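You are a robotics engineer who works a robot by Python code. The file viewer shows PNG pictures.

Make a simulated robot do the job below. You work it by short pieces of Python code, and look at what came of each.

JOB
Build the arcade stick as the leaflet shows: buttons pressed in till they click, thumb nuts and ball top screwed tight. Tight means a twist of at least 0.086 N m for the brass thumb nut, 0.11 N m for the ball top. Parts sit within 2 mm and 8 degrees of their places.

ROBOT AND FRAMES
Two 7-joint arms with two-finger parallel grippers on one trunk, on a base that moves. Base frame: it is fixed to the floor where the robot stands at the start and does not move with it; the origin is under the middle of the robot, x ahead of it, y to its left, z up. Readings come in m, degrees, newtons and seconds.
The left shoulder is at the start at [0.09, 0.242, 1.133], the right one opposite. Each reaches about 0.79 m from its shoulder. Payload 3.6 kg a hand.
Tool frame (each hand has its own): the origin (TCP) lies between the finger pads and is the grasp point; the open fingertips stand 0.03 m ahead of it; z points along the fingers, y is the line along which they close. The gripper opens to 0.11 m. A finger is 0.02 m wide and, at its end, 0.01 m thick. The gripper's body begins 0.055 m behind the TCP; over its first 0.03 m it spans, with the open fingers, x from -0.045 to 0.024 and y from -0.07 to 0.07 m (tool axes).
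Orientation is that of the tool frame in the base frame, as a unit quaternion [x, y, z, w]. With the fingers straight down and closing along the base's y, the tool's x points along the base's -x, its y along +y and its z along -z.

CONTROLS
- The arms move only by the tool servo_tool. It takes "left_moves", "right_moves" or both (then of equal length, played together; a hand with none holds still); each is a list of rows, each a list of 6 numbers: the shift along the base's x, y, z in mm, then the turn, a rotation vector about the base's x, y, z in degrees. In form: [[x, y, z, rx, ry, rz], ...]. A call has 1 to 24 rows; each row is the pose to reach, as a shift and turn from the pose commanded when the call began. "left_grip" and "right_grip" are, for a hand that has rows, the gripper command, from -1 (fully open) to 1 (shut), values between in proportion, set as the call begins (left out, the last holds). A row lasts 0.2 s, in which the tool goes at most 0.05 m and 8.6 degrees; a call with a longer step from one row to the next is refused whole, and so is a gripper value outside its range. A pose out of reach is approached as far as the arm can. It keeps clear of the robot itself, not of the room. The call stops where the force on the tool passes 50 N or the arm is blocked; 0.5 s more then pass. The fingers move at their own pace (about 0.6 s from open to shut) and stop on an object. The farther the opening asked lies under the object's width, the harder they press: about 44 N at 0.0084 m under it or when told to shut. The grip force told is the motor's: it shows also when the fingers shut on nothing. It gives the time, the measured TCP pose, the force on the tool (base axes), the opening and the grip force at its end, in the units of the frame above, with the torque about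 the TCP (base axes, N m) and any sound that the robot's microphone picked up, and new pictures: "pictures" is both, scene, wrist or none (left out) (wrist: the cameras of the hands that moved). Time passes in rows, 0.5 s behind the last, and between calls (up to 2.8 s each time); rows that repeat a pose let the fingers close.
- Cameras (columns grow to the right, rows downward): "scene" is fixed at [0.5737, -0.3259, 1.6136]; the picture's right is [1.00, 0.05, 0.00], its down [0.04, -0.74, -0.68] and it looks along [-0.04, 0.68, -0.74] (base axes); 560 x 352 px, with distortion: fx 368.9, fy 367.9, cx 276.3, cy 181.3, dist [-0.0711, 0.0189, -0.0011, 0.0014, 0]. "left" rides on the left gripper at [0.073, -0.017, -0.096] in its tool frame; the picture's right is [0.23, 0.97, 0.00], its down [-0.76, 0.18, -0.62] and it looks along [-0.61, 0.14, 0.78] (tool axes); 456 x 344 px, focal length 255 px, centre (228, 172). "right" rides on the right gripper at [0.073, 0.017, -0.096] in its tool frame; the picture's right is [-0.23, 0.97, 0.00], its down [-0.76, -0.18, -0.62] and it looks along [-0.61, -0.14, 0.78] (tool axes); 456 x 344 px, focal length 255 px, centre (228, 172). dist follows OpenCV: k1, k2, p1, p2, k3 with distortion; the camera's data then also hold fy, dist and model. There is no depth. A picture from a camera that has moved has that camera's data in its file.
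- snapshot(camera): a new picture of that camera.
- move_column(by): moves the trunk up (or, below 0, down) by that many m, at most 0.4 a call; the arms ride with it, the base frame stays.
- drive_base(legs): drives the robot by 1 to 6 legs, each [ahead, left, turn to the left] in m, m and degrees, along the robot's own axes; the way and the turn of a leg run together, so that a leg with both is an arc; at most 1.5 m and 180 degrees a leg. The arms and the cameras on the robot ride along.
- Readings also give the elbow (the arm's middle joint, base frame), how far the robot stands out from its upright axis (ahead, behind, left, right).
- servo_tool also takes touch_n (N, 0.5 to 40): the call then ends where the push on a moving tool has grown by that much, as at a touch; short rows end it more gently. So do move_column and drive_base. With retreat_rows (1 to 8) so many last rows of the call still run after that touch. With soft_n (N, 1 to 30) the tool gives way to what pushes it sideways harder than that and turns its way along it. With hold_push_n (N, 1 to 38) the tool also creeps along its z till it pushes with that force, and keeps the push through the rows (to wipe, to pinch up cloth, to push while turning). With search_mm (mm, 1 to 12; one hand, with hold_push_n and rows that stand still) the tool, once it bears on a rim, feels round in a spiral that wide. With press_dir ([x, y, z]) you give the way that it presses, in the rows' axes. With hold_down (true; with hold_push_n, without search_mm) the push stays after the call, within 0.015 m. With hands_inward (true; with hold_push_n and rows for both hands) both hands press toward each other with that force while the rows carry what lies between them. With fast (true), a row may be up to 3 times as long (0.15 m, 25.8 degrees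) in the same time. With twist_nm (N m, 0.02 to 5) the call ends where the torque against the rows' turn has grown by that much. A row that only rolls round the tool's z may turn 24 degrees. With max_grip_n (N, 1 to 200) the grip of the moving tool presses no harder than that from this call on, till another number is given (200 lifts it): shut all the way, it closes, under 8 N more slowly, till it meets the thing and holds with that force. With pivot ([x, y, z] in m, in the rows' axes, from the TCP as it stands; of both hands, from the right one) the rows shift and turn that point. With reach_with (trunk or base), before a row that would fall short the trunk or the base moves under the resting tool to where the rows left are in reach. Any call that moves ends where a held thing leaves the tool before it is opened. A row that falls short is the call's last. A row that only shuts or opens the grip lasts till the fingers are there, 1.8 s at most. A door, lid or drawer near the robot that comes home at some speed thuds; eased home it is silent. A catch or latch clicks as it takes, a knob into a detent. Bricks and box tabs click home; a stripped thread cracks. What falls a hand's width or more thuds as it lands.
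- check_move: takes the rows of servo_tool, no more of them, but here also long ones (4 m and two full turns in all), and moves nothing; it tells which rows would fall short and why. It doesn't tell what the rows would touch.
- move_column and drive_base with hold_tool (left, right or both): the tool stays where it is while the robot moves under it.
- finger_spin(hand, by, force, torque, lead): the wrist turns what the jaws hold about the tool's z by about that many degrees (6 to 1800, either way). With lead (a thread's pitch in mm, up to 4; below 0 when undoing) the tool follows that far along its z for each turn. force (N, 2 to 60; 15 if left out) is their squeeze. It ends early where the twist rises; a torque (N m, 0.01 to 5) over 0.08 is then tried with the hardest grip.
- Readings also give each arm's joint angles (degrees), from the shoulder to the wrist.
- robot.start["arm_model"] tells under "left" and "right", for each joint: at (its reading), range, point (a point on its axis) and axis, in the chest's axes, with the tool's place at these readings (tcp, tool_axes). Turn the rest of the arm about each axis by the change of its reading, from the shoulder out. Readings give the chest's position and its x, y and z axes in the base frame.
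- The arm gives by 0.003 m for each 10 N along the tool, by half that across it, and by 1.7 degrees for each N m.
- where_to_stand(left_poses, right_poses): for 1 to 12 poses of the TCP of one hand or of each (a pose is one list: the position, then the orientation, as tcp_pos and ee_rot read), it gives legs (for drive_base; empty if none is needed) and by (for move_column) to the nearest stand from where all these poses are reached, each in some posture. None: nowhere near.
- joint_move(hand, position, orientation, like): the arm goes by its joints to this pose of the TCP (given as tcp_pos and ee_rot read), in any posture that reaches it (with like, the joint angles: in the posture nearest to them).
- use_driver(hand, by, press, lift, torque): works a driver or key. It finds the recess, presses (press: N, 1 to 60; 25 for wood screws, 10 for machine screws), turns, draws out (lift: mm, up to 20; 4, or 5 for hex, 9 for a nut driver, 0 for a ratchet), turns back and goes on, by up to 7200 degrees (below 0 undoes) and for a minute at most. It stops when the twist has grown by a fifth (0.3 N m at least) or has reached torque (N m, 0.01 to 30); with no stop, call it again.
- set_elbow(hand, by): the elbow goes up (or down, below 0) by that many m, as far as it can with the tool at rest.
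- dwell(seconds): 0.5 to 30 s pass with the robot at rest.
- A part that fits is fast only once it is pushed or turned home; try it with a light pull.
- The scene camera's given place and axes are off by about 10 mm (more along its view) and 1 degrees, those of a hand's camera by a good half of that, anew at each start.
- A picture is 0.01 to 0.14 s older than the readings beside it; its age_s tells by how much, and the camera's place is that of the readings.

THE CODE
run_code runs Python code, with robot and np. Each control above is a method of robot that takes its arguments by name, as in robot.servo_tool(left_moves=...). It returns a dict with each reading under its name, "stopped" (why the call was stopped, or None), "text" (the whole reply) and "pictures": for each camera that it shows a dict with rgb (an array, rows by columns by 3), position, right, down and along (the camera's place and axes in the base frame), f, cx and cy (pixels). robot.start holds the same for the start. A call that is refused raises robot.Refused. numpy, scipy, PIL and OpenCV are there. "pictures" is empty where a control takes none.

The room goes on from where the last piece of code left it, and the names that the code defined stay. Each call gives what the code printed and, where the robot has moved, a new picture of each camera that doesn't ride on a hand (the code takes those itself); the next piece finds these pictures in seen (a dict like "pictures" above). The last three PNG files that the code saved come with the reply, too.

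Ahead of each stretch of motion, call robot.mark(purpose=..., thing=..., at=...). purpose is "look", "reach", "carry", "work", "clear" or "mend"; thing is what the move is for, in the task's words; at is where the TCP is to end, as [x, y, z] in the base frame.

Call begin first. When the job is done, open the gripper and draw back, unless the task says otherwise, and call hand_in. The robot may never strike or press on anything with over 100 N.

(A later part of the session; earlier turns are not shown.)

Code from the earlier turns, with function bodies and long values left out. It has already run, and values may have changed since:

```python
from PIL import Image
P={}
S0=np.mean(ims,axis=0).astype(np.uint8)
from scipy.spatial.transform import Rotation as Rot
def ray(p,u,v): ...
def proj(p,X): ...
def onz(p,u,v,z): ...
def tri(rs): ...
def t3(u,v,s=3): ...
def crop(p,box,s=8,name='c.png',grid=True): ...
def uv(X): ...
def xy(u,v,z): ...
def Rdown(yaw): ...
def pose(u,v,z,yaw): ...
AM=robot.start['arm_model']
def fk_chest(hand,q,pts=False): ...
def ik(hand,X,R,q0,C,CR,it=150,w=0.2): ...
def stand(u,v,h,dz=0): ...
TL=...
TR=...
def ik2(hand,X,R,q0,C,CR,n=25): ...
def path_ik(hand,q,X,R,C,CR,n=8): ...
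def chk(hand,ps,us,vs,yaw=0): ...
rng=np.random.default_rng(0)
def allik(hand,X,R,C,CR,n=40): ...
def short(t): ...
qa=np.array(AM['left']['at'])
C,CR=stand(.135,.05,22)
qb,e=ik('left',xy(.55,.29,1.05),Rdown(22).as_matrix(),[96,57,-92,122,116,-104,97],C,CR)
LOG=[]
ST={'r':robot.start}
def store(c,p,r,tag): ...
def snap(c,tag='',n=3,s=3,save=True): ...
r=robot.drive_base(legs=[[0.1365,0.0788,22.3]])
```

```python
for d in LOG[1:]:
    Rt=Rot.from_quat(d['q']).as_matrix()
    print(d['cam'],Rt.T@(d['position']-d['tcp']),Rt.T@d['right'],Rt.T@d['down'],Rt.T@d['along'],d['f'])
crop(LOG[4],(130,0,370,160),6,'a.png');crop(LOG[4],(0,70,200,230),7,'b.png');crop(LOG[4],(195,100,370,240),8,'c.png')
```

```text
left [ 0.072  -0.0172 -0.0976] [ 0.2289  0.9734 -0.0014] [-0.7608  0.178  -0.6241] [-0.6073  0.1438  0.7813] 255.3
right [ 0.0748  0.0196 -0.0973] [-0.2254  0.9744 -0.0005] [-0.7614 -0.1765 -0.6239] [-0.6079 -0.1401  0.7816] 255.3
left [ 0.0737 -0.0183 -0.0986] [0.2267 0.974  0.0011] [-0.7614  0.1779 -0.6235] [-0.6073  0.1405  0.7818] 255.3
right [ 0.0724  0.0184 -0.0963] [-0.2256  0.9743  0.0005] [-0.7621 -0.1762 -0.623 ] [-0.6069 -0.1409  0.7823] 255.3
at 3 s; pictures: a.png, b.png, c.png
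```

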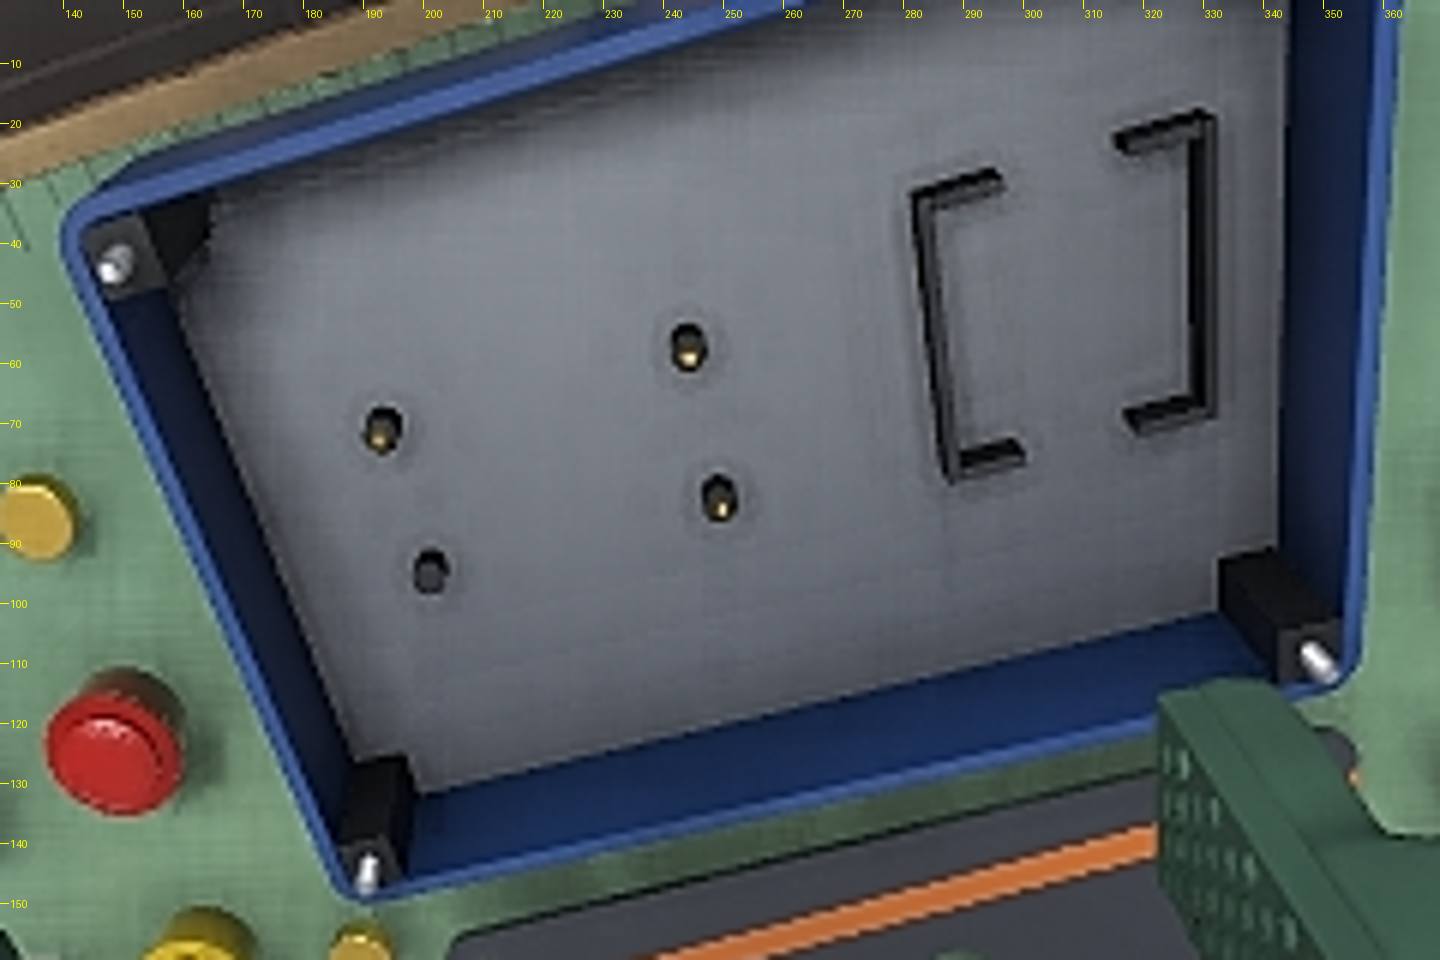

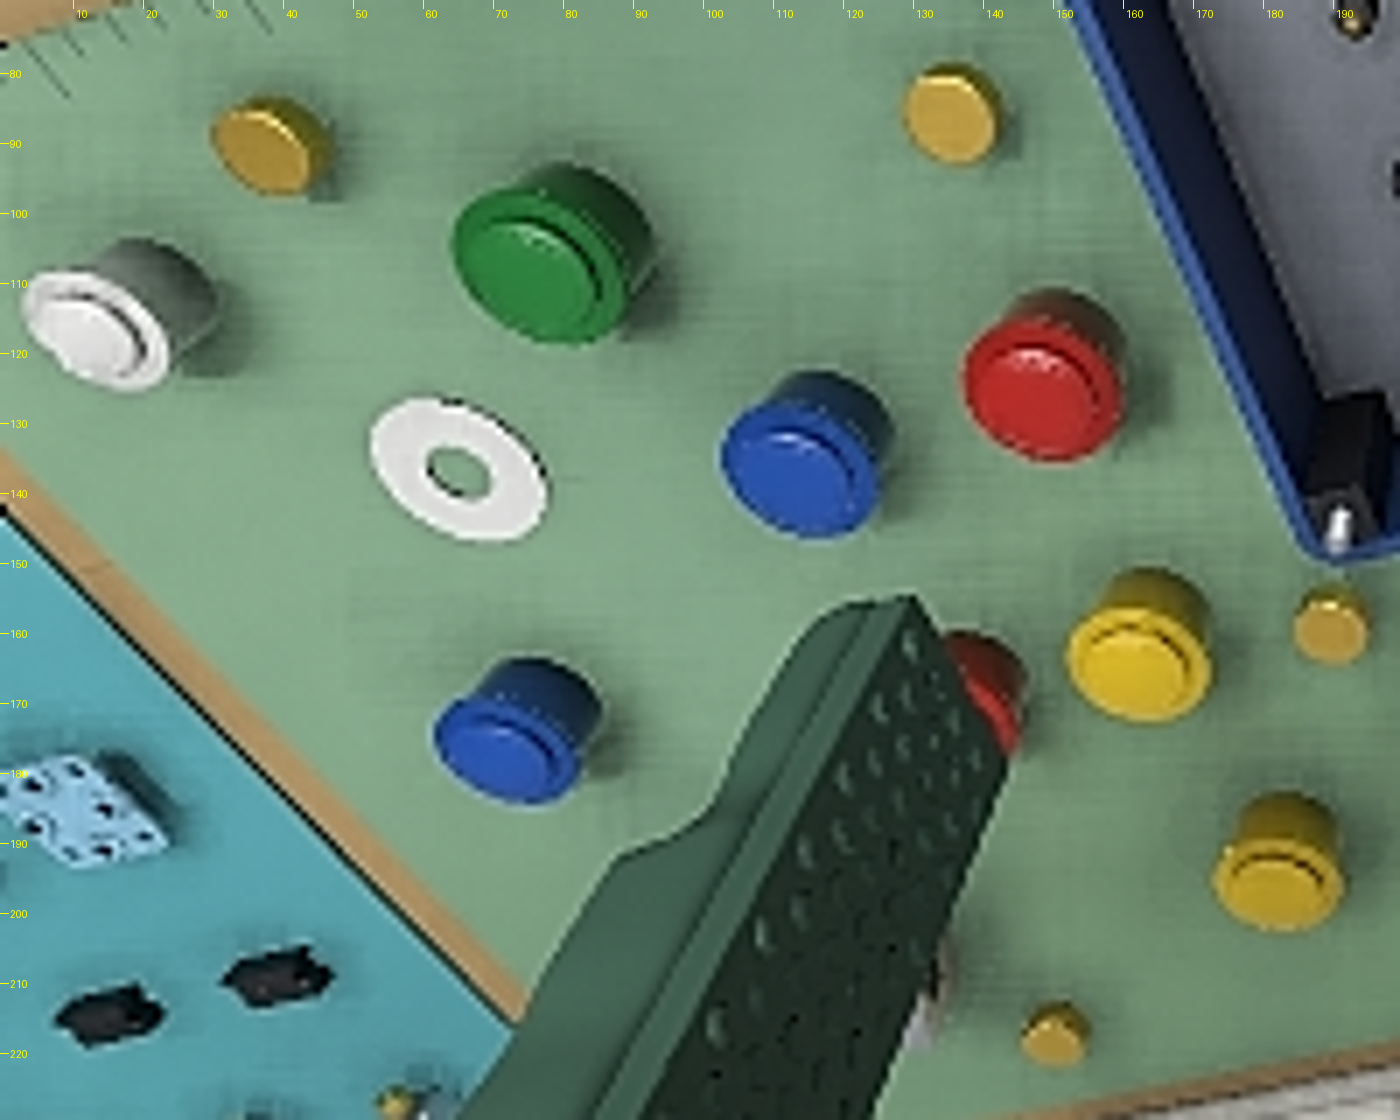

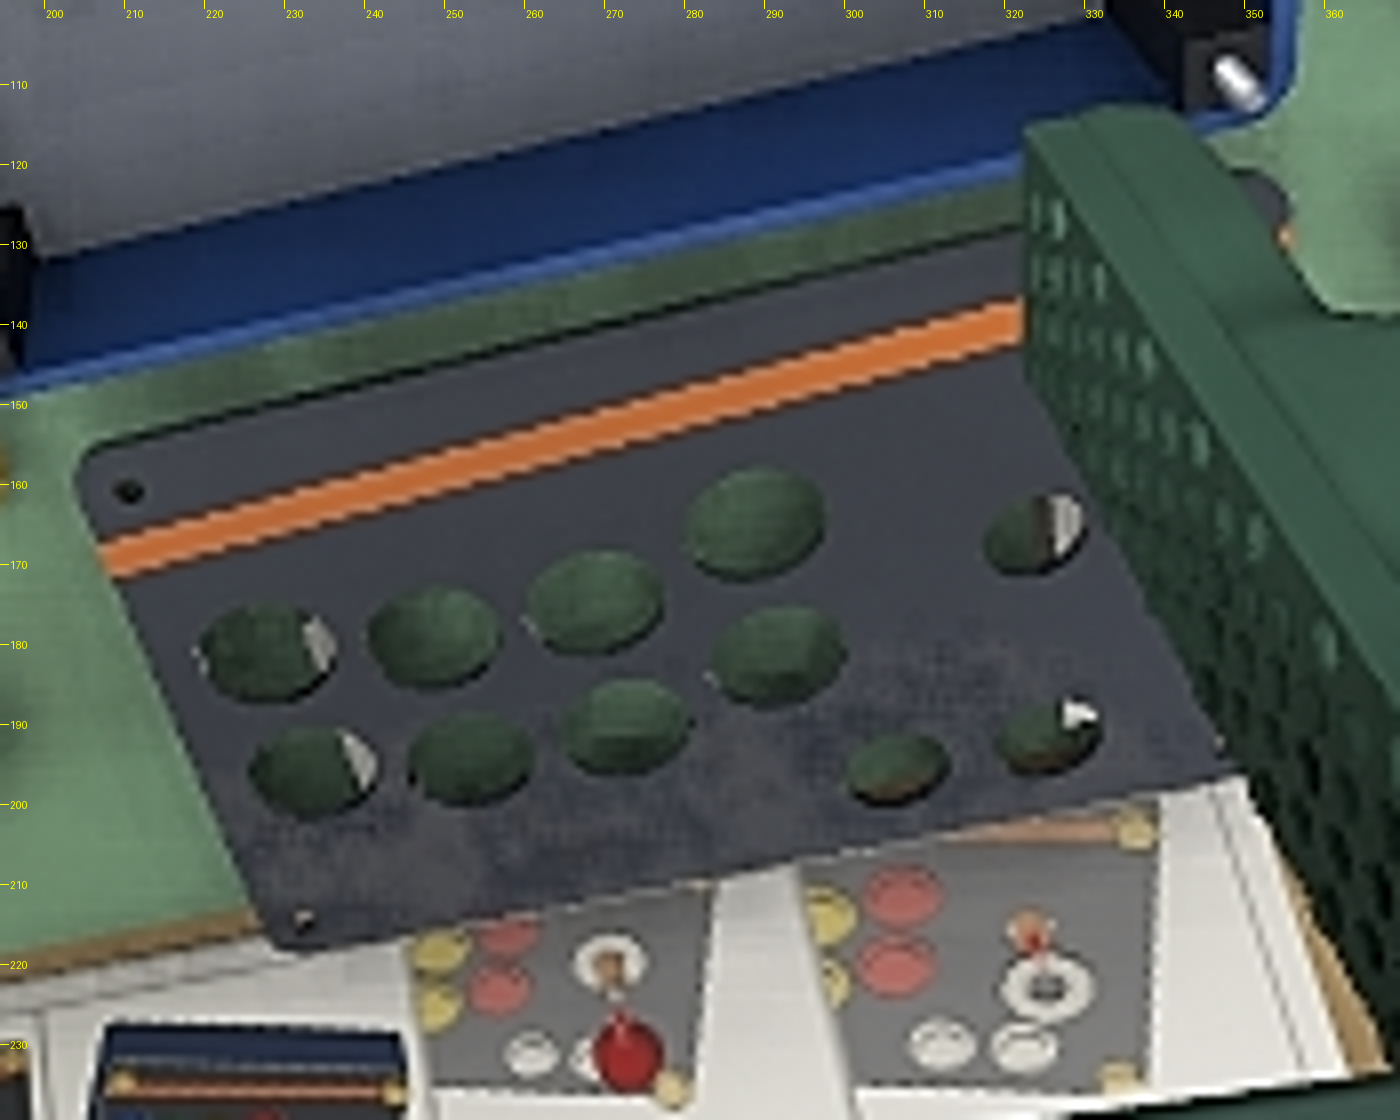

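```python
src=r'''
import numpy as np, cv2
from scipy.spatial.transform import Rotation as Rot
from scipy.ndimage import map_coordinates, gaussian_filter1d
from PIL import Image, ImageDraw
import scipy.sparse as sp, scipy.sparse.linalg as spl
RT=Rot.from_euler('z',22.0,degrees=True).as_matrix()   # table frame -> base
def _ortho(M):
    U,_,V=np.linalg.svd(M);return U@V
NOM={'left':(np.array([0.073,-0.017,-0.096]),_ortho(np.array([[0.2272,0.9738,0],[-0.7612,0.1776,-0.6236],[-0.6073,0.1417,0.7817]]).T)),
     'right':(np.array([0.073,0.017,-0.096]),_ortho(np.array([[-0.2272,0.9738,0],[-0.7612,-0.1776,-0.6236],[-0.6073,-0.1417,0.7817]]).T))}
def rv(v): return cv2.Rodrigues(np.asarray(v,float))[0]
class BA:
    def __init__(s,LOG):
        s.LOG=LOG;s.p={};s.pr={};s.pts=[];s.edges=[];s.extra=[]
        for c in ('scene','left','right'):
            for k in range(3):
                s.add(f'{c}_t{k}',0,.012 if c=='scene' else .006);s.add(f'{c}_r{k}',0,np.radians(1.2 if c=='scene' else .7))
    def add(s,n,v,sig=1.0):
        s.p[n]=float(v);s.pr[n]=(float(v),sig)
    def img(s,i):
        d=s.LOG[i]
        if 'R0' in d: return
        Rc=_ortho(np.array([d['right'],d['down'],d['along']]).T)
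        if d['cam']=='scene':
            d['R0']=RT.T@Rc;d['p0']=RT.T@d['position'];return
        pc,Rn=NOM[d['cam']]
        R1=Rc@Rn.T;R2=Rot.from_quat(d['q']).as_matrix();R=_ortho(R1+R2)
        p=(d['position']-R@pc+d['tcp'])/2
        d['R0']=RT.T@R;d['p0']=RT.T@p
        for k in range(3):
            s.add(f'i{i}_t{k}',0,.0008);s.add(f'i{i}_r{k}',0,np.radians(.1))
    def camnames(s,i):
        c=s.LOG[i]['cam'];n=[f'{c}_{a}{k}' for a in 'tr' for k in range(3)]
        if c!='scene': n+=[f'i{i}_{a}{k}' for a in 'tr' for k in range(3)]
        return n
    def mount(s,c,p=None):
        p=p or s.p;pc,Rn=NOM[c]
        return pc+[p[f'{c}_t{k}'] for k in range(3)],Rn@rv([p[f'{c}_r{k}'] for k in range(3)])
    def tool(s,i,p=None):
        s.img(i);p=p or s.p;d=s.LOG[i]
        return d['p0']+[p[f'i{i}_t{k}'] for k in range(3)],rv([p[f'i{i}_r{k}'] for k in range(3)])@d['R0']
    def cam(s,i,p=None,intool=False):
        s.img(i);p=p or s.p;d=s.LOG[i];c=d['cam']
        if c=='scene':
            return d['p0']+[p[f'{c}_t{k}'] for k in range(3)],d['R0']@rv([p[f'{c}_r{k}'] for k in range(3)])
        pc,Rc=s.mount(c,p)
        if intool: return pc,Rc
        t,R=s.tool(i,p);return t+R@pc,R@Rc
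    def pj(s,i,X,cam=None,intool=False):
        d=s.LOG[i];o,R=cam or s.cam(i,intool=intool)
        c=(np.atleast_2d(X)-o)@R;z=np.maximum(c[:,2],1e-3);x=c[:,0]/z;y=c[:,1]/z
        if 'dist' in d:
            k1,k2,p1,p2,k3=d['dist'];r2=x*x+y*y;rad=1+k1*r2+k2*r2*r2
            x,y=x*rad+2*p1*x*y+p2*(r2+2*x*x),y*rad+p1*(r2+2*y*y)+2*p2*x*y
        return np.stack([d['f']*x+d['cx'],d.get('fy',d['f'])*y+d['cy']],1)
    def ray(s,i,u,v,intool=False):
        d=s.LOG[i];o,R=s.cam(i,intool=intool)
        if 'dist' in d:
            K=np.array([[d['f'],0,d['cx']],[0,d['fy'],d['cy']],[0,0,1]])
            x,y=cv2.undistortPoints(np.array([[[u,v]]],float),K,np.array(d['dist']))[0,0]
        else: x=(u-d['cx'])/d['f'];y=(v-d['cy'])/d['f']
        w=R@[x,y,1];return o,w/np.linalg.norm(w)
    def onz(s,i,u,v,z,intool=False):
        o,d=s.ray(i,u,v,intool);return o+d*(z-o[2])/d[2]
    # block: dict(i,names,fn,uv,n,sig,intool,tag)
    def pt(s,i,names,fn,uv,sig=.5,intool=False,tag=''):
        s.img(i);f=lambda p:np.repeat(np.atleast_2d(fn(p)),2,0)
        s.pts.append(dict(i=i,names=names,fn=f,uv=np.array([uv,uv],float),n=np.eye(2),sig=sig,intool=intool,tag=tag))
    def res(s,b,X=None,cam=None):
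        if X is None:X=b['fn'](s.p)
        return ((s.pj(b['i'],X,cam,b['intool'])-b['uv'])*b['n']).sum(1)
    def solve(s,it=4,free=None,blocks=None,c=1.5):
        B=blocks if blocks is not None else s.pts+s.edges
        used=[]
        for b in B: used+=b['names']+s.camnames(b['i'])
        for names,fn in s.extra: used+=names
        names=[n for n in dict.fromkeys(used) if (free is None or free(n)) and s.pr[n][1]>0]
        ix={n:k for k,n in enumerate(names)};N=len(names);h=1e-6
        for _ in range(it):
            H=np.zeros((N,N));g=np.zeros(N);cc={}
            for b in B:
                key=(b['i'],b['intool'])
                if key not in cc:
                    L={None:s.cam(b['i'],intool=b['intool'])}
                    for n in s.camnames(b['i']):
                        if n in ix and not(b['intool'] and n[0]=='i'):
                            s.p[n]+=h;L[n]=s.cam(b['i'],intool=b['intool']);s.p[n]-=h
                    cc[key]=L
                L=cc[key];X=b['fn'](s.p);r=s.res(b,X,L[None]);J=[];I=[]
                for n,cm in L.items():
                    if n is not None: J.append((s.res(b,X,cm)-r)/h);I.append(ix[n])
                for n in dict.fromkeys(b['names']):
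                    if n in ix:
                        s.p[n]+=h;J.append((s.res(b,b['fn'](s.p),L[None])-r)/h);s.p[n]-=h;I.append(ix[n])
                if not I: continue
                J=np.array(J).T;w=1/(1+(r/(c*b.get('rs',b['sig'])))**2)/b['sig']**2
                H[np.ix_(I,I)]+=J.T@(J*w[:,None]);g[I]+=J.T@(w*r)
            for nm,fn in s.extra:
                r=np.atleast_1d(fn(s.p));J=[];I=[]
                for n in nm:
                    if n in ix:
                        s.p[n]+=h;J.append((np.atleast_1d(fn(s.p))-r)/h);s.p[n]-=h;I.append(ix[n])
                if I: J=np.array(J).T;H[np.ix_(I,I)]+=J.T@J;g[I]+=J.T@r
            for n,k in ix.items():
                m,sg=s.pr[n];H[k,k]+=1/sg**2;g[k]+=(s.p[n]-m)/sg**2
            dx=-np.linalg.solve(H,g)
            for n,k in ix.items(): s.p[n]+=dx[k]
        s.sd=dict(zip(names,np.sqrt(np.diag(np.linalg.inv(H)))))
    def show(s,*pre):
        out=[]
        for n in s.p:
            if any(n.startswith(q) for q in pre):
                ang=n.endswith(('_r0','_r1','_r2','yaw'));k=180/np.pi if ang else 1000
                out.append(f"{n}={s.p[n]*k:.2f}({s.sd.get(n,0)*k:.2f})")
        print(' '.join(out))
'''
open('ba.py','w').write(src);exec(src)
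B=BA(LOG)
obs={'green1':{0:(659,455),1:(692,203),4:(1213,52),3:(113,38)},'ball':{0:(811,425),1:(731,490),4:(1155,386)},'white1':{0:(886,412),1:(728,599)},
'sleeveT':{0:(791,374),1:(840,503),4:(1303,385)},'sNL':{0:(617,490),1:(463,118)},'sFL':{0:(765,454),1:(569,443),4:(1054,337)},'sNR':{0:(678,678),2:(1063,305),4:(446,136)},'sFR':{0:(847,631),4:(573,442)},
'green2':{0:(812,843),2:(815,502),4:(232,321)},'white2':{0:(845,973),2:(664,567),4:(42,351)},'washer':{0:(902,915),2:(759,575),4:(197,411)},
'nutA':{0:(789,924),2:(711,493),4:(114,274)},'nutB':{0:(767,752),4:(408,260)},'nutC':{0:(917,673),4:(571,480)},'nutD':{0:(1126,758),4:(452,656),2:(974,714)},
'blue1':{0:(871,791),2:(902,541),4:(343,411)},'blue2':{0:(1003,901),2:(787,664),4:(217,529)},'red2':{0:(963,763),2:(950,612)},'red1':{0:(837,728),4:(447,377)},'y1':{0:(928,711),4:(488,495)},'y2':{0:(1013,678),4:(548,586)},
'pinNL':{0:(713,598),1:(268,277),2:(1289,235),4:(735,178)},'pinNR':{0:(736,661),1:(126,302),2:(1128,322),4:(580,219)},'pinFL':{0:(750,589),2:(1303,294),4:(751,255)},
'matFL':{0:(901,361),1:(890,615),4:(1271,527),3:(389,581)},'phNR':{0:(903,630),4:(633,484)},'phFR':{0:(1049,583),4:(699,645)},'phNL':{1:(620,484),3:(44,337)},'phFL':{0:(942,426),1:(675,655)},
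'bNL':{1:(823,323),3:(297,238),4:(1306,184)},'bFL':{1:(826,389),3:(300,307),4:(1289,262)},'bNR':{1:(676,345),3:(125,203),4:(1137,227)},
'plugk1':{0:(797,307),1:(1112,503),3:(601,528)},'plugk2':{0:(786,290),1:(1178,494),3:(660,533)},'plugb1':{0:(773,272),1:(1250,484),3:(723,548)},'plugb2':{0:(764,257),1:(1321,477),3:(782,555)}}
def addpt(name,ob,s=3,sig=.6):
    ob={i:t3(*q,s) for i,q in ob.items()}
    X,_=tri([B.ray(i,*q) for i,q in ob.items()]);nm=[f'P{name}_{a}' for a in 'uvz']
    for n,x in zip(nm,X):B.add(n,x)
    for i,q in ob.items(): B.pt(i,nm,lambda p,nm=nm:np.array([p[n] for n in nm]),q,sig,tag=name)
for k,v in obs.items(): addpt(k,v)
def PT(n): return np.array([B.p[f'P{n}_{a}'] for a in 'uvz'])
B.add('fw',.009,.002)
for i,tips in ((4,[(1,-1,129.7,154.7),(-1,-1,143.8,177.5),(1,1,322.3,115.3),(-1,1,322.4,146.5)]),(1,[(1,-1,127.0,102.3),(-1,-1,127.2,132.5),(1,1,319.7,144.8),(-1,1,306.5,169.5)])):
    for sx,sy,u,v in tips: B.pt(i,['fw'],lambda p,sx=sx,sy=sy:np.array([sx*p['fw'],sy*.055,.03]),(u,v),.7,True,'tip')
B.solve(12,c=30);B.solve(5)
B.show('scene','left','right','fw','i')
for k in obs: print(k,PT(k),[np.round(B.res(b),1).tolist() for b in B.pts if b['tag']==k])
print([np.round(B.res(b),1).tolist() for b in B.pts if b['tag']=='tip'])
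```

```text
scene_t0=1.68(5.70) scene_r0=-0.20(0.27) scene_t1=-3.40(4.40) scene_r1=-0.20(0.38) scene_t2=-11.98(5.51) scene_r2=-0.42(0.33) left_t0=2.27(0.83) left_r0=0.11(0.36) left_t1=1.34(0.78) left_r1=0.05(0.24) left_t2=-1.49(0.70) left_r2=-0.48(0.14) right_t0=6.94(0.84) right_r0=-0.24(0.36) right_t1=3.66(0.69) right_r1=-0.03(0.21) right_t2=2.86(0.70) right_r2=-0.03(0.14) i1_t0=-0.05(0.65) i1_r0=0.01(0.09) i1_t1=0.05(0.69) i1_r1=0.01(0.09) i1_t2=-0.20(0.71) i1_r2=-0.00(0.09) i4_t0=-0.04(0.66) i4_r0=-0.04(0.09) i4_t1=-0.45(0.67) i4_r1=0.04(0.09) i4_t2=-0.44(0.67) i4_r2=-0.03(0.09) i3_t0=-0.19(0.70) i3_r0=0.01(0.10) i3_t1=0.20(0.76) i3_r1=-0.01(0.09) i3_t2=0.20(0.76) i3_r2=-0.02(0.09) i2_t0=0.28(0.72) i2_r0=0.02(0.09) i2_t1=0.21(0.73) i2_r1=-0.06(0.09) i2_t2=0.49(0.74) i2_r2=0.02(0.09) fw=9.38(0.19)
green1 [0.507  0.2734 0.8705] [[0.4, 0.4], [-1.2, 0.6], [0.5, 0.0], [0.3, -0.5]]
ball [0.66   0.2747 0.866 ] [[-0.2, 0.2], [0.0, -0.2], [0.1, 0.4]]
white1 [0.7366 0.2641 0.8721] [[0.1, -0.1], [-0.0, -0.1]]
sleeveT [0.6579 0.3298 0.8904] [[0.2, -0.0], [-0.1, -0.3], [0.1, 0.2]]
sNL [0.4559 0.2018 0.9081] [[0.0, -0.0], [-0.0, -0.0]]
sFL [0.5941 0.2057 0.9078] [[-0.1, -0.1], [0.1, 1.2], [-0.2, -0.6]]
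sNR [ 0.4609 -0.0157  0.9083] [[0.3, -0.1], [-0.1, 0.4], [0.1, -0.5]]
sFR [ 0.5986 -0.013   0.9082] [[0.2, -0.2], [-0.1, -0.1]]
green2 [ 0.5192 -0.1615  0.8718] [[-0.5, 0.0], [-0.2, -0.2], [0.1, 0.6]]
white2 [ 0.5108 -0.26    0.8727] [[-0.3, 0.3], [0.2, 0.2], [0.0, 0.0]]
washer [ 0.5665 -0.2254  0.8514] [[0.1, -0.0], [0.1, -0.1], [-0.1, 0.0]]
nutA [ 0.488  -0.2102  0.8602] [[0.2, 0.0], [0.1, -0.2], [-0.1, 0.0]]
nutB [ 0.5133 -0.0713  0.8604] [[0.2, -0.1], [-0.0, -0.1]]
nutC [ 0.6514 -0.0376  0.8602] [[0.1, -0.1], [-0.0, -0.1]]
nutD [ 0.7752 -0.1656  0.8598] [[0.0, 0.1], [0.0, -0.5], [0.2, 0.5]]
blue1 [ 0.5754 -0.1344  0.8711] [[0.0, -0.2], [-0.3, 0.2], [0.1, -0.1]]
blue2 [ 0.6318 -0.2459  0.8709] [[-0.4, 0.1], [-0.3, 0.1], [0.3, 0.2]]
red2 [ 0.6496 -0.1344  0.8699] [[-0.1, 0.3], [0.2, 0.1]]
red1 [ 0.5695 -0.0741  0.8711] [[0.1, -0.1], [-0.0, -0.1]]
y1 [ 0.6426 -0.0821  0.872 ] [[0.2, -0.2], [-0.1, -0.2]]
y2 [ 0.7193 -0.074   0.8702] [[-0.1, 0.1], [0.1, 0.1]]
pinNL [0.5105 0.0841 0.87  ] [[-0.1, 0.2], [-0.0, -0.2], [0.1, -0.1], [-0.0, 0.3]]
pinNR [0.512  0.0142 0.8695] [[-0.0, 0.0], [0.0, -0.4], [0.1, -0.1], [-0.2, 0.4]]
pinFL [0.5443 0.0848 0.8697] [[0.1, -0.0], [0.1, -0.2], [-0.1, 0.1]]
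matFL [0.7902 0.3661 0.8488] [[-0.8, -0.5], [0.1, 0.2], [-0.7, -0.3], [0.1, 0.2]]
phNR [ 0.653  -0.0008  0.873 ] [[0.3, -0.3], [-0.1, -0.2]]
phFR [0.7903 0.0062 0.8729] [[-0.1, 0.1], [0.1, 0.1]]
phNL [0.643  0.2169 0.8725] [[-0.0, -0.1], [-0.0, 0.0]]
phFL [0.7808 0.225  0.8733] [[-0.0, 0.0], [0.0, 0.0]]
bNL [0.5735 0.3289 0.8585] [[0.2, -0.1], [-0.1, -0.2], [-0.0, 0.3]]
bFL [0.6077 0.3286 0.8607] [[0.0, -0.4], [-0.1, 1.1], [-0.1, -0.2]]
bNR [0.575  0.258  0.8595] [[0.4, 0.4], [-0.1, -0.1], [-0.2, -0.2]]
plugk1 [0.7118 0.4893 0.8523] [[-0.3, 0.1], [-0.2, 0.3], [0.2, -0.1]]
plugk2 [0.7085 0.5241 0.8532] [[-0.5, 0.1], [-0.2, -0.2], [0.1, 0.8]]
plugb1 [0.7069 0.5621 0.8546] [[0.3, 0.1], [0.2, 0.3], [-0.1, -0.6]]
plugb2 [0.7061 0.5988 0.8543] [[0.2, -0.3], [-0.0, -0.5], [-0.1, 0.3]]
[[0.2, -0.3], [-0.2, 0.7], [0.0, 0.1], [-0.0, -1.7], [-0.0, 0.2], [-0.1, 0.4], [0.1, -0.2], [-0.1, -0.4]]
at 3 s; pictures: none, as the robot has not moved
```

```python
for i,nm in ((4,'a'),):
    for q in [(281.5,32.0),(331.8,19.5),(331.8,68.5),(287.3,79.8)]: print(B.onz(4,*q,.86))
crop(LOG[0],(335,245,390,295),20,'a.png');crop(LOG[2],(270,210,330,255),20,'b.png');crop(LOG[4],(270,10,345,90),14,'c.png')
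```

```text
[0.4922 0.1344 0.86  ]
[0.4926 0.1947 0.86  ]
[0.5513 0.1957 0.86  ]
[0.5529 0.1363 0.86  ]
at 3 s; pictures: a.png, b.png, c.png
```

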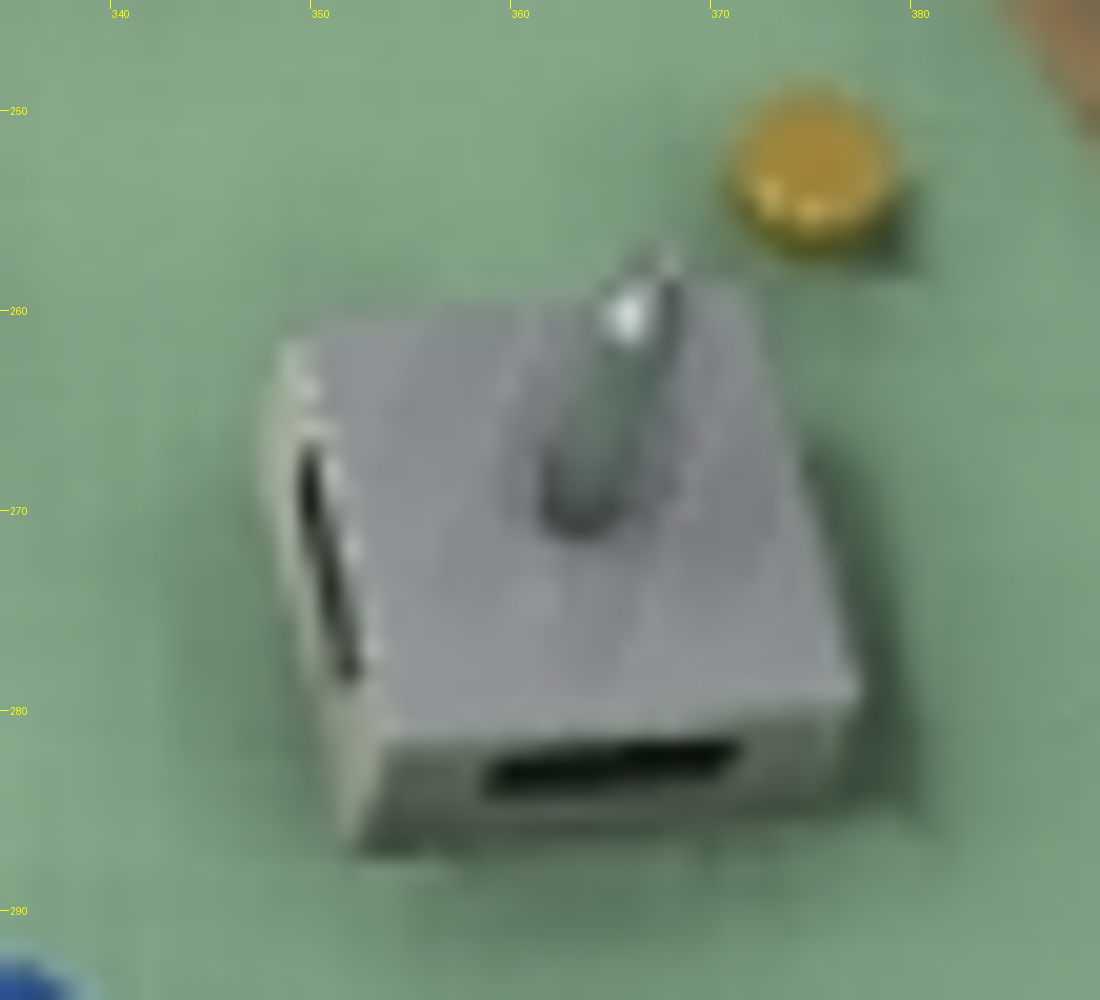

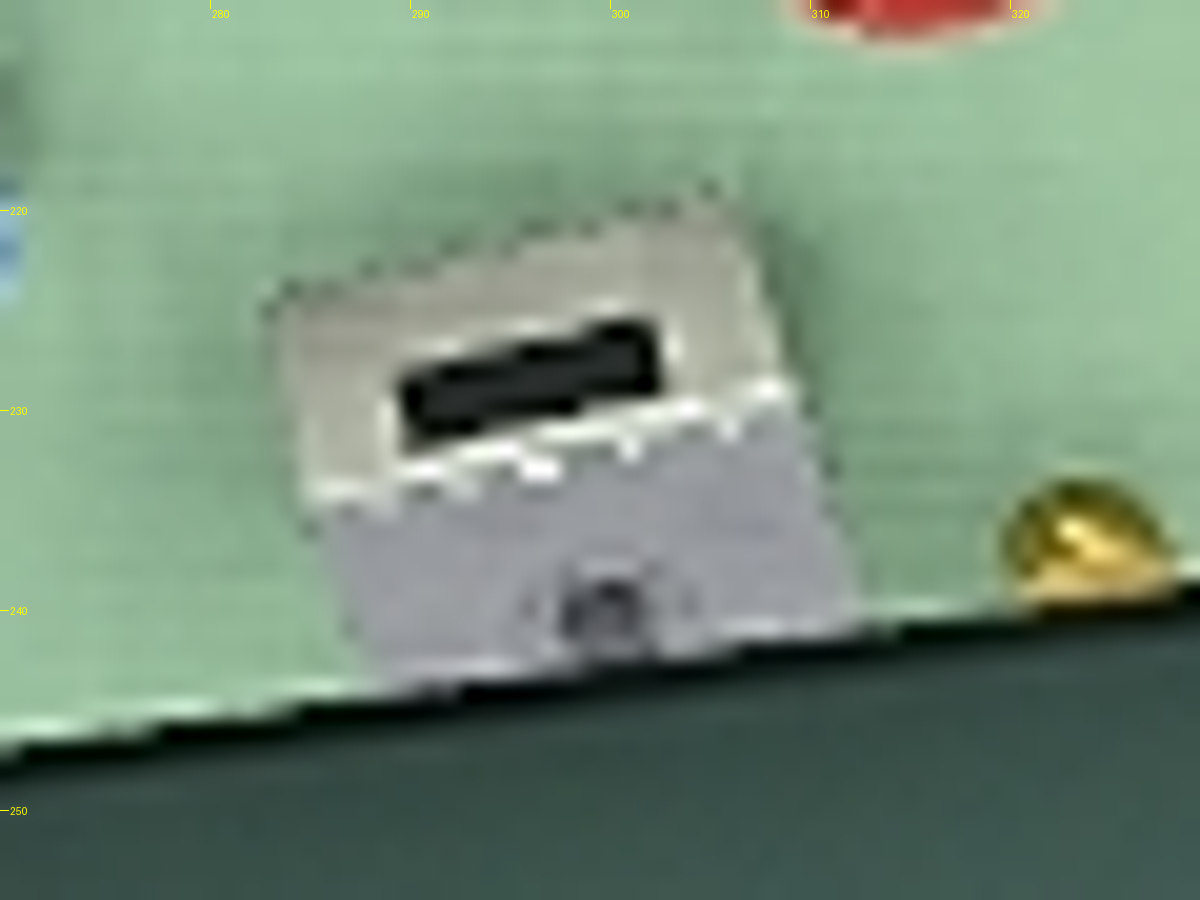

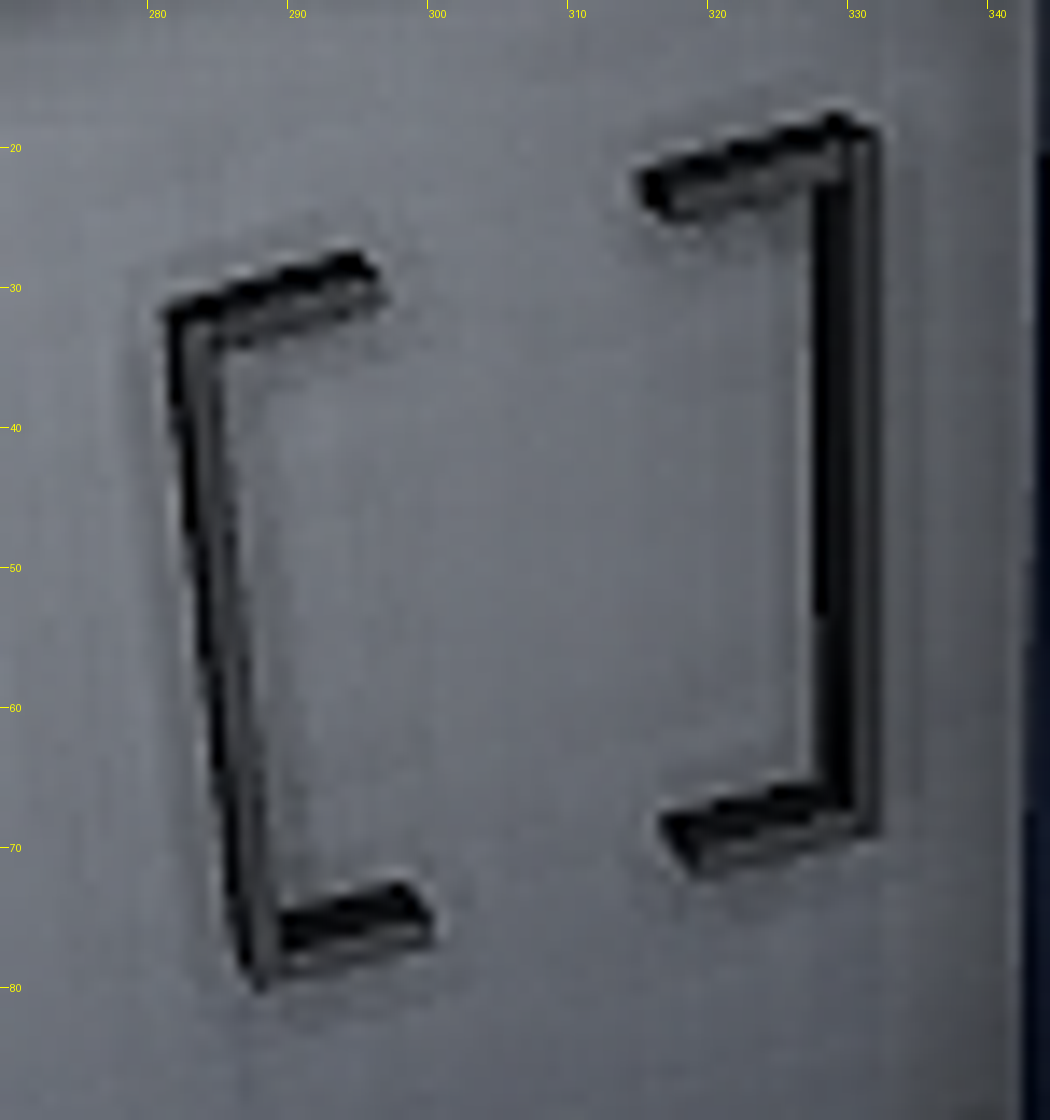

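```python
cs=[B.onz(0,*q,.877) for q in [(349.3,261.3),(371.8,258.7),(377.5,279.3),(353.6,281.5)]]
print(np.array(cs),np.mean(cs,0),[ (np.linalg.norm(cs[k]-cs[k-1]),np.degrees(np.arctan2(*(cs[k]-cs[k-1])[[1,0]]))) for k in range(4)])
print(tri([B.ray(0,349.3,261.3),B.ray(2,309.3,229.5)]),tri([B.ray(0,353.6,281.5),B.ray(2,284.8,235.3)]))
src2=r'''
def Rtool(yaw): return Rot.from_euler('z',yaw,degrees=True)*Rot.from_quat([0,1,0,0])
def yaw_of(R):
    R=R if isinstance(R,np.ndarray) else R.as_matrix()
    return np.degrees(np.arctan2(-R[0,1],R[1,1]))
def meas(h,r=None):
    r=r or ST['r'];R=RT.T@Rot.from_quat(r[h+'_ee_rot']).as_matrix()
    return RT.T@np.array(r[h+'_tcp_pos']),yaw_of(R),R
def gcmd(o): return float(np.clip(1-2*o/0.11,-1,1))
def mkpath(h,wps,step=.04,astep=7.5,rad=.03,nmin=2,n=None):
    # wps: list of (u,v,z,yaw); corners rounded; eased ends
    Pn=[np.r_[CMD[h]]]+[np.array(w,float) for w in wps]
    sc=np.array([1,1,1,step/astep]);Pn=[p*sc for p in Pn]
    L=lambda d:max(np.linalg.norm(d[:3]),abs(d[3]))
    pts=[Pn[0]]
    for k in range(1,len(Pn)-1):
        a,b,c=Pn[k-1:k+2];la,lc=L(b-a),L(c-b)
        p0=b+(a-b)*min(.5 if k>1 else .8,rad/la);p2=b+(c-b)*min(.5 if k<len(Pn)-2 else .8,rad/lc)
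        pts+=[(1-t)**2*p0+2*t*(1-t)*b+t*t*p2 for t in np.linspace(0,1,12)]
    pts.append(Pn[-1]);pts=np.array(pts)
    s=np.r_[0,np.cumsum([L(d) for d in np.diff(pts,axis=0)])]+np.arange(len(pts))*1e-9
    if n is None: n=min(24,max(nmin,int(np.ceil(s[-1]/step))+(2 if s[-1]>step else 1)))
    w=np.ones(n)
    if n>=4: w[0]=.5;w[-1]=.3;w[-2]=.7
    elif n>1: w[-1]=.5
    t=np.cumsum(w)/w.sum()*s[-1]
    return np.array([np.interp(t,s,pts[:,k]) for k in range(4)]).T/sc
def torows(h,path):
    c=np.array(CMD[h]);return [[float(x) for x in (RT@(p[:3]-c[:3])*1000)]+[0.,0.,float(p[3]-c[3])] for p in path]
def rep(r,hs):
    for h in hs:
        p,y,R=meas(h,r)
        print(f"{h}: meas {np.round(p,4)} yaw {y:.1f} tilt {np.round(np.degrees(R[:2,2]),1)} cmd {np.round(CMD[h],4)} F {np.round(RT.T@r[h+'_contact_force'],1)} M {np.round(RT.T@r[h+'_moment'],2)} open {r[h+'_opening']} gf {r[h+'_gripper_force']} q {np.round(r[h+'_joint angles']).astype(int)}")
    known=('left_','right_','trunk travel','robot x','stands out','chest','time_s')
    ex=[l for l in r['text'].split('\n') if not l.startswith(known)]
    print(' t',r['time_s'],'stopped:',r['stopped'],'|',' | '.join(ex))
def go(h=None,wps=None,op=None,hold=0,other=None,check=True,step=.04,astep=7.5,rad=.03,n=None,**kw):
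    paths={h:mkpath(h,wps,step,astep,rad,n=n)};ops={h:op}
    if other:
        h2,w2,op2=other;paths[h2]=mkpath(h2,w2,step,astep,rad);ops[h2]=op2
        m=max(len(p) for p in paths.values())
        paths={h:mkpath(h,wps,step,astep,rad,n=m),h2:mkpath(h2,w2,step,astep,rad,n=m)}
    a={}
    for k,p in paths.items():
        if hold:p=np.r_[p,[p[-1]]*hold]
        a[k+'_moves']=torows(k,p)
    if check:
        t=robot.check_move(**a)['text']
        if 'every row is in reach' not in t: print('CHECK:',t);raise RuntimeError('not in reach')
    for k,o in ops.items():
        if o is not None:a[k+'_grip']=gcmd(o)
    r=robot.servo_tool(**a,**kw);ST['r']=r
    for k,p in paths.items():
        if r['stopped'] or kw.get('hold_push_n') or kw.get('soft_n'):
            q,y,_=meas(k,r);y=p[-1][3]+(y-p[-1][3]+180)%360-180;CMD[k]=np.r_[q,y]
        else: CMD[k]=p[-1].copy()
    rep(r,paths);return r
def mark(purpose,thing,at): robot.mark(purpose=purpose,thing=thing,at=[float(x) for x in RT@np.array(at[:3],float)])
'''
exec(src2)
CMD={}
for h,i in (('left',3),('right',4)):
    t,R=B.tool(i);CMD[h]=np.r_[t,yaw_of(R)];print(h,CMD[h],meas(h)[:2])
```

```text
[[ 0.701  -0.1756  0.877 ]
 [ 0.752  -0.186   0.877 ]
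 [ 0.7393 -0.2356  0.877 ]
 [ 0.688  -0.2234  0.877 ]] [ 0.7201 -0.2051  0.877 ] [(np.float64(0.04958331162908411), np.float64(74.79300143161424)), (np.float64(0.05202512679149995), np.float64(-11.566683604384405)), (np.float64(0.05120040861486801), np.float64(-104.31057598682843)), (np.float64(0.052748336748314466), np.float64(166.63160540637904))]
(array([ 0.7011, -0.1755,  0.8787]), [np.float64(0.0009825373299638639), np.float64(0.0009825373299640725)]) (array([ 0.6871, -0.2244,  0.8808]), [np.float64(0.0006481127768937068), np.float64(0.0006481127768937463)])
left [ 0.4963  0.487   1.105  -0.019 ] (array([0.4968, 0.4875, 1.1035]), np.float64(0.01334980587280676))
right [ 0.4966  0.0641  1.1211 -0.0827] (array([0.4963, 0.0638, 1.1214]), np.float64(-0.09915283946557557))
at 3 s; pictures: none, as the robot has not moved
```

```python
mark('reach','stick unit',(.7195,-.205,.89))
go('right',[(.61,-.075,1.045,-54)],op=.075)
snap('right','mid')
go('right',[(.7195,-.205,.995,-104),(.7195,-.205,.975,-104)])
snap('right','pre stick')
```

```text
right: meas [ 0.6093 -0.0775  1.0461] yaw -54.0 tilt [ 0.3 -0.1] cmd [  0.61   -0.075   1.045 -54.   ] F [0.8 0.2 0.1] M [-0.03 -0.04  0.02] open 0.0748 gf 0.1 q [ 120   35  -94  108 -110  111  -90]
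 t 5.1 stopped: None | right joints allow a turn about the tool's z of: [290.0, -80.0]
pic 5 right mid
right: meas [ 0.7171 -0.2051  0.9744] yaw -103.9 tilt [-0.2 -0.2] cmd [   0.7195   -0.205     0.975  -104.    ] F [-0.3  0.2 -0.4] M [ 0.    0.03 -0.03] open 0.0748 gf 0.0 q [ 111   42  -99   85 -117  107  -68]
 t 7.4 stopped: None | right joints allow a turn about the tool's z of: [260.0, -100.0]
pic 6 right pre stick
at 7 s; pictures: scene, right_5.png, right_6.png
```

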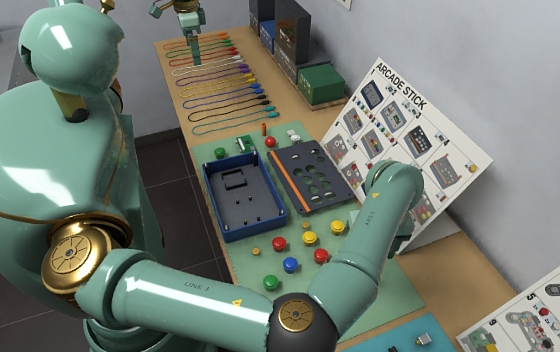

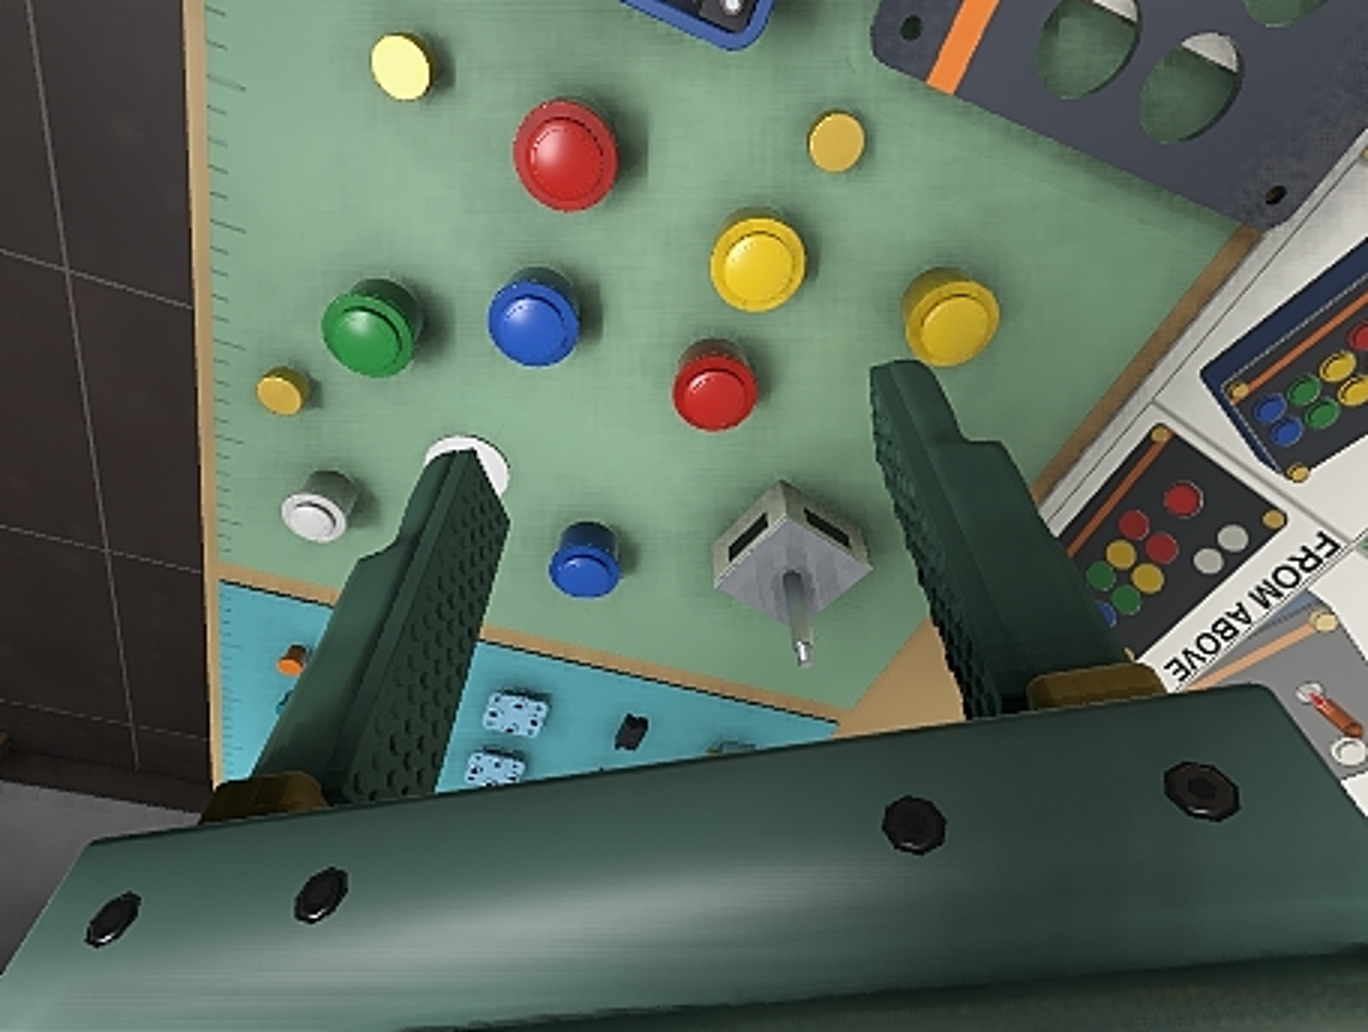

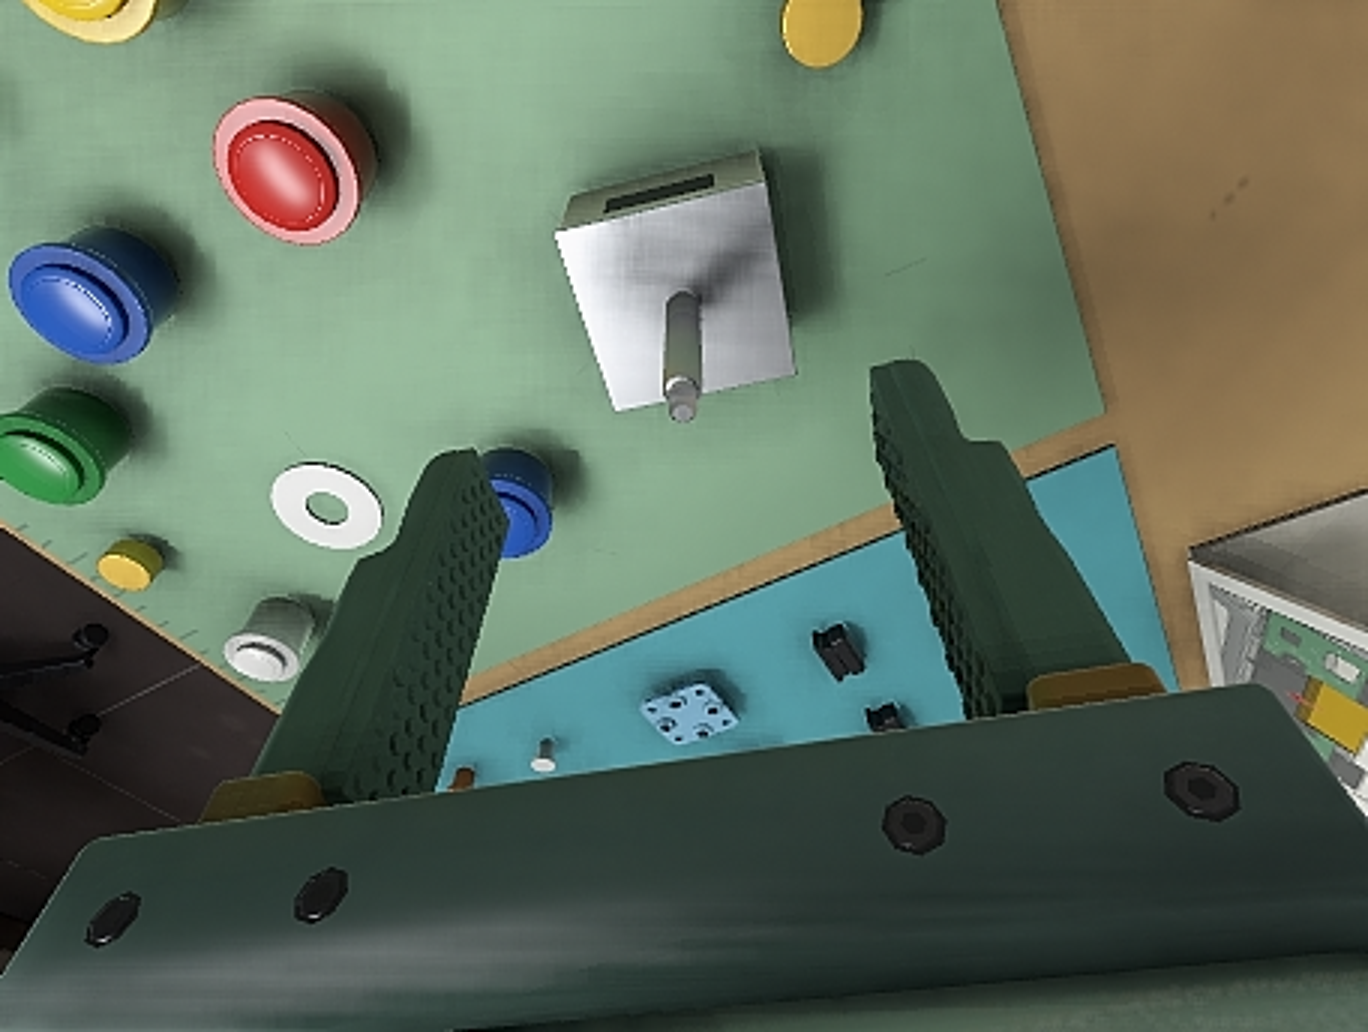

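```python
crop(LOG[6],(0,20,135,175),8,'a.png');crop(LOG[6],(175,0,300,150),8,'b.png');crop(LOG[6],(60,110,400,290),4,'c.png')
```

```text
at 7 s; pictures: a.png, b.png, c.png
```

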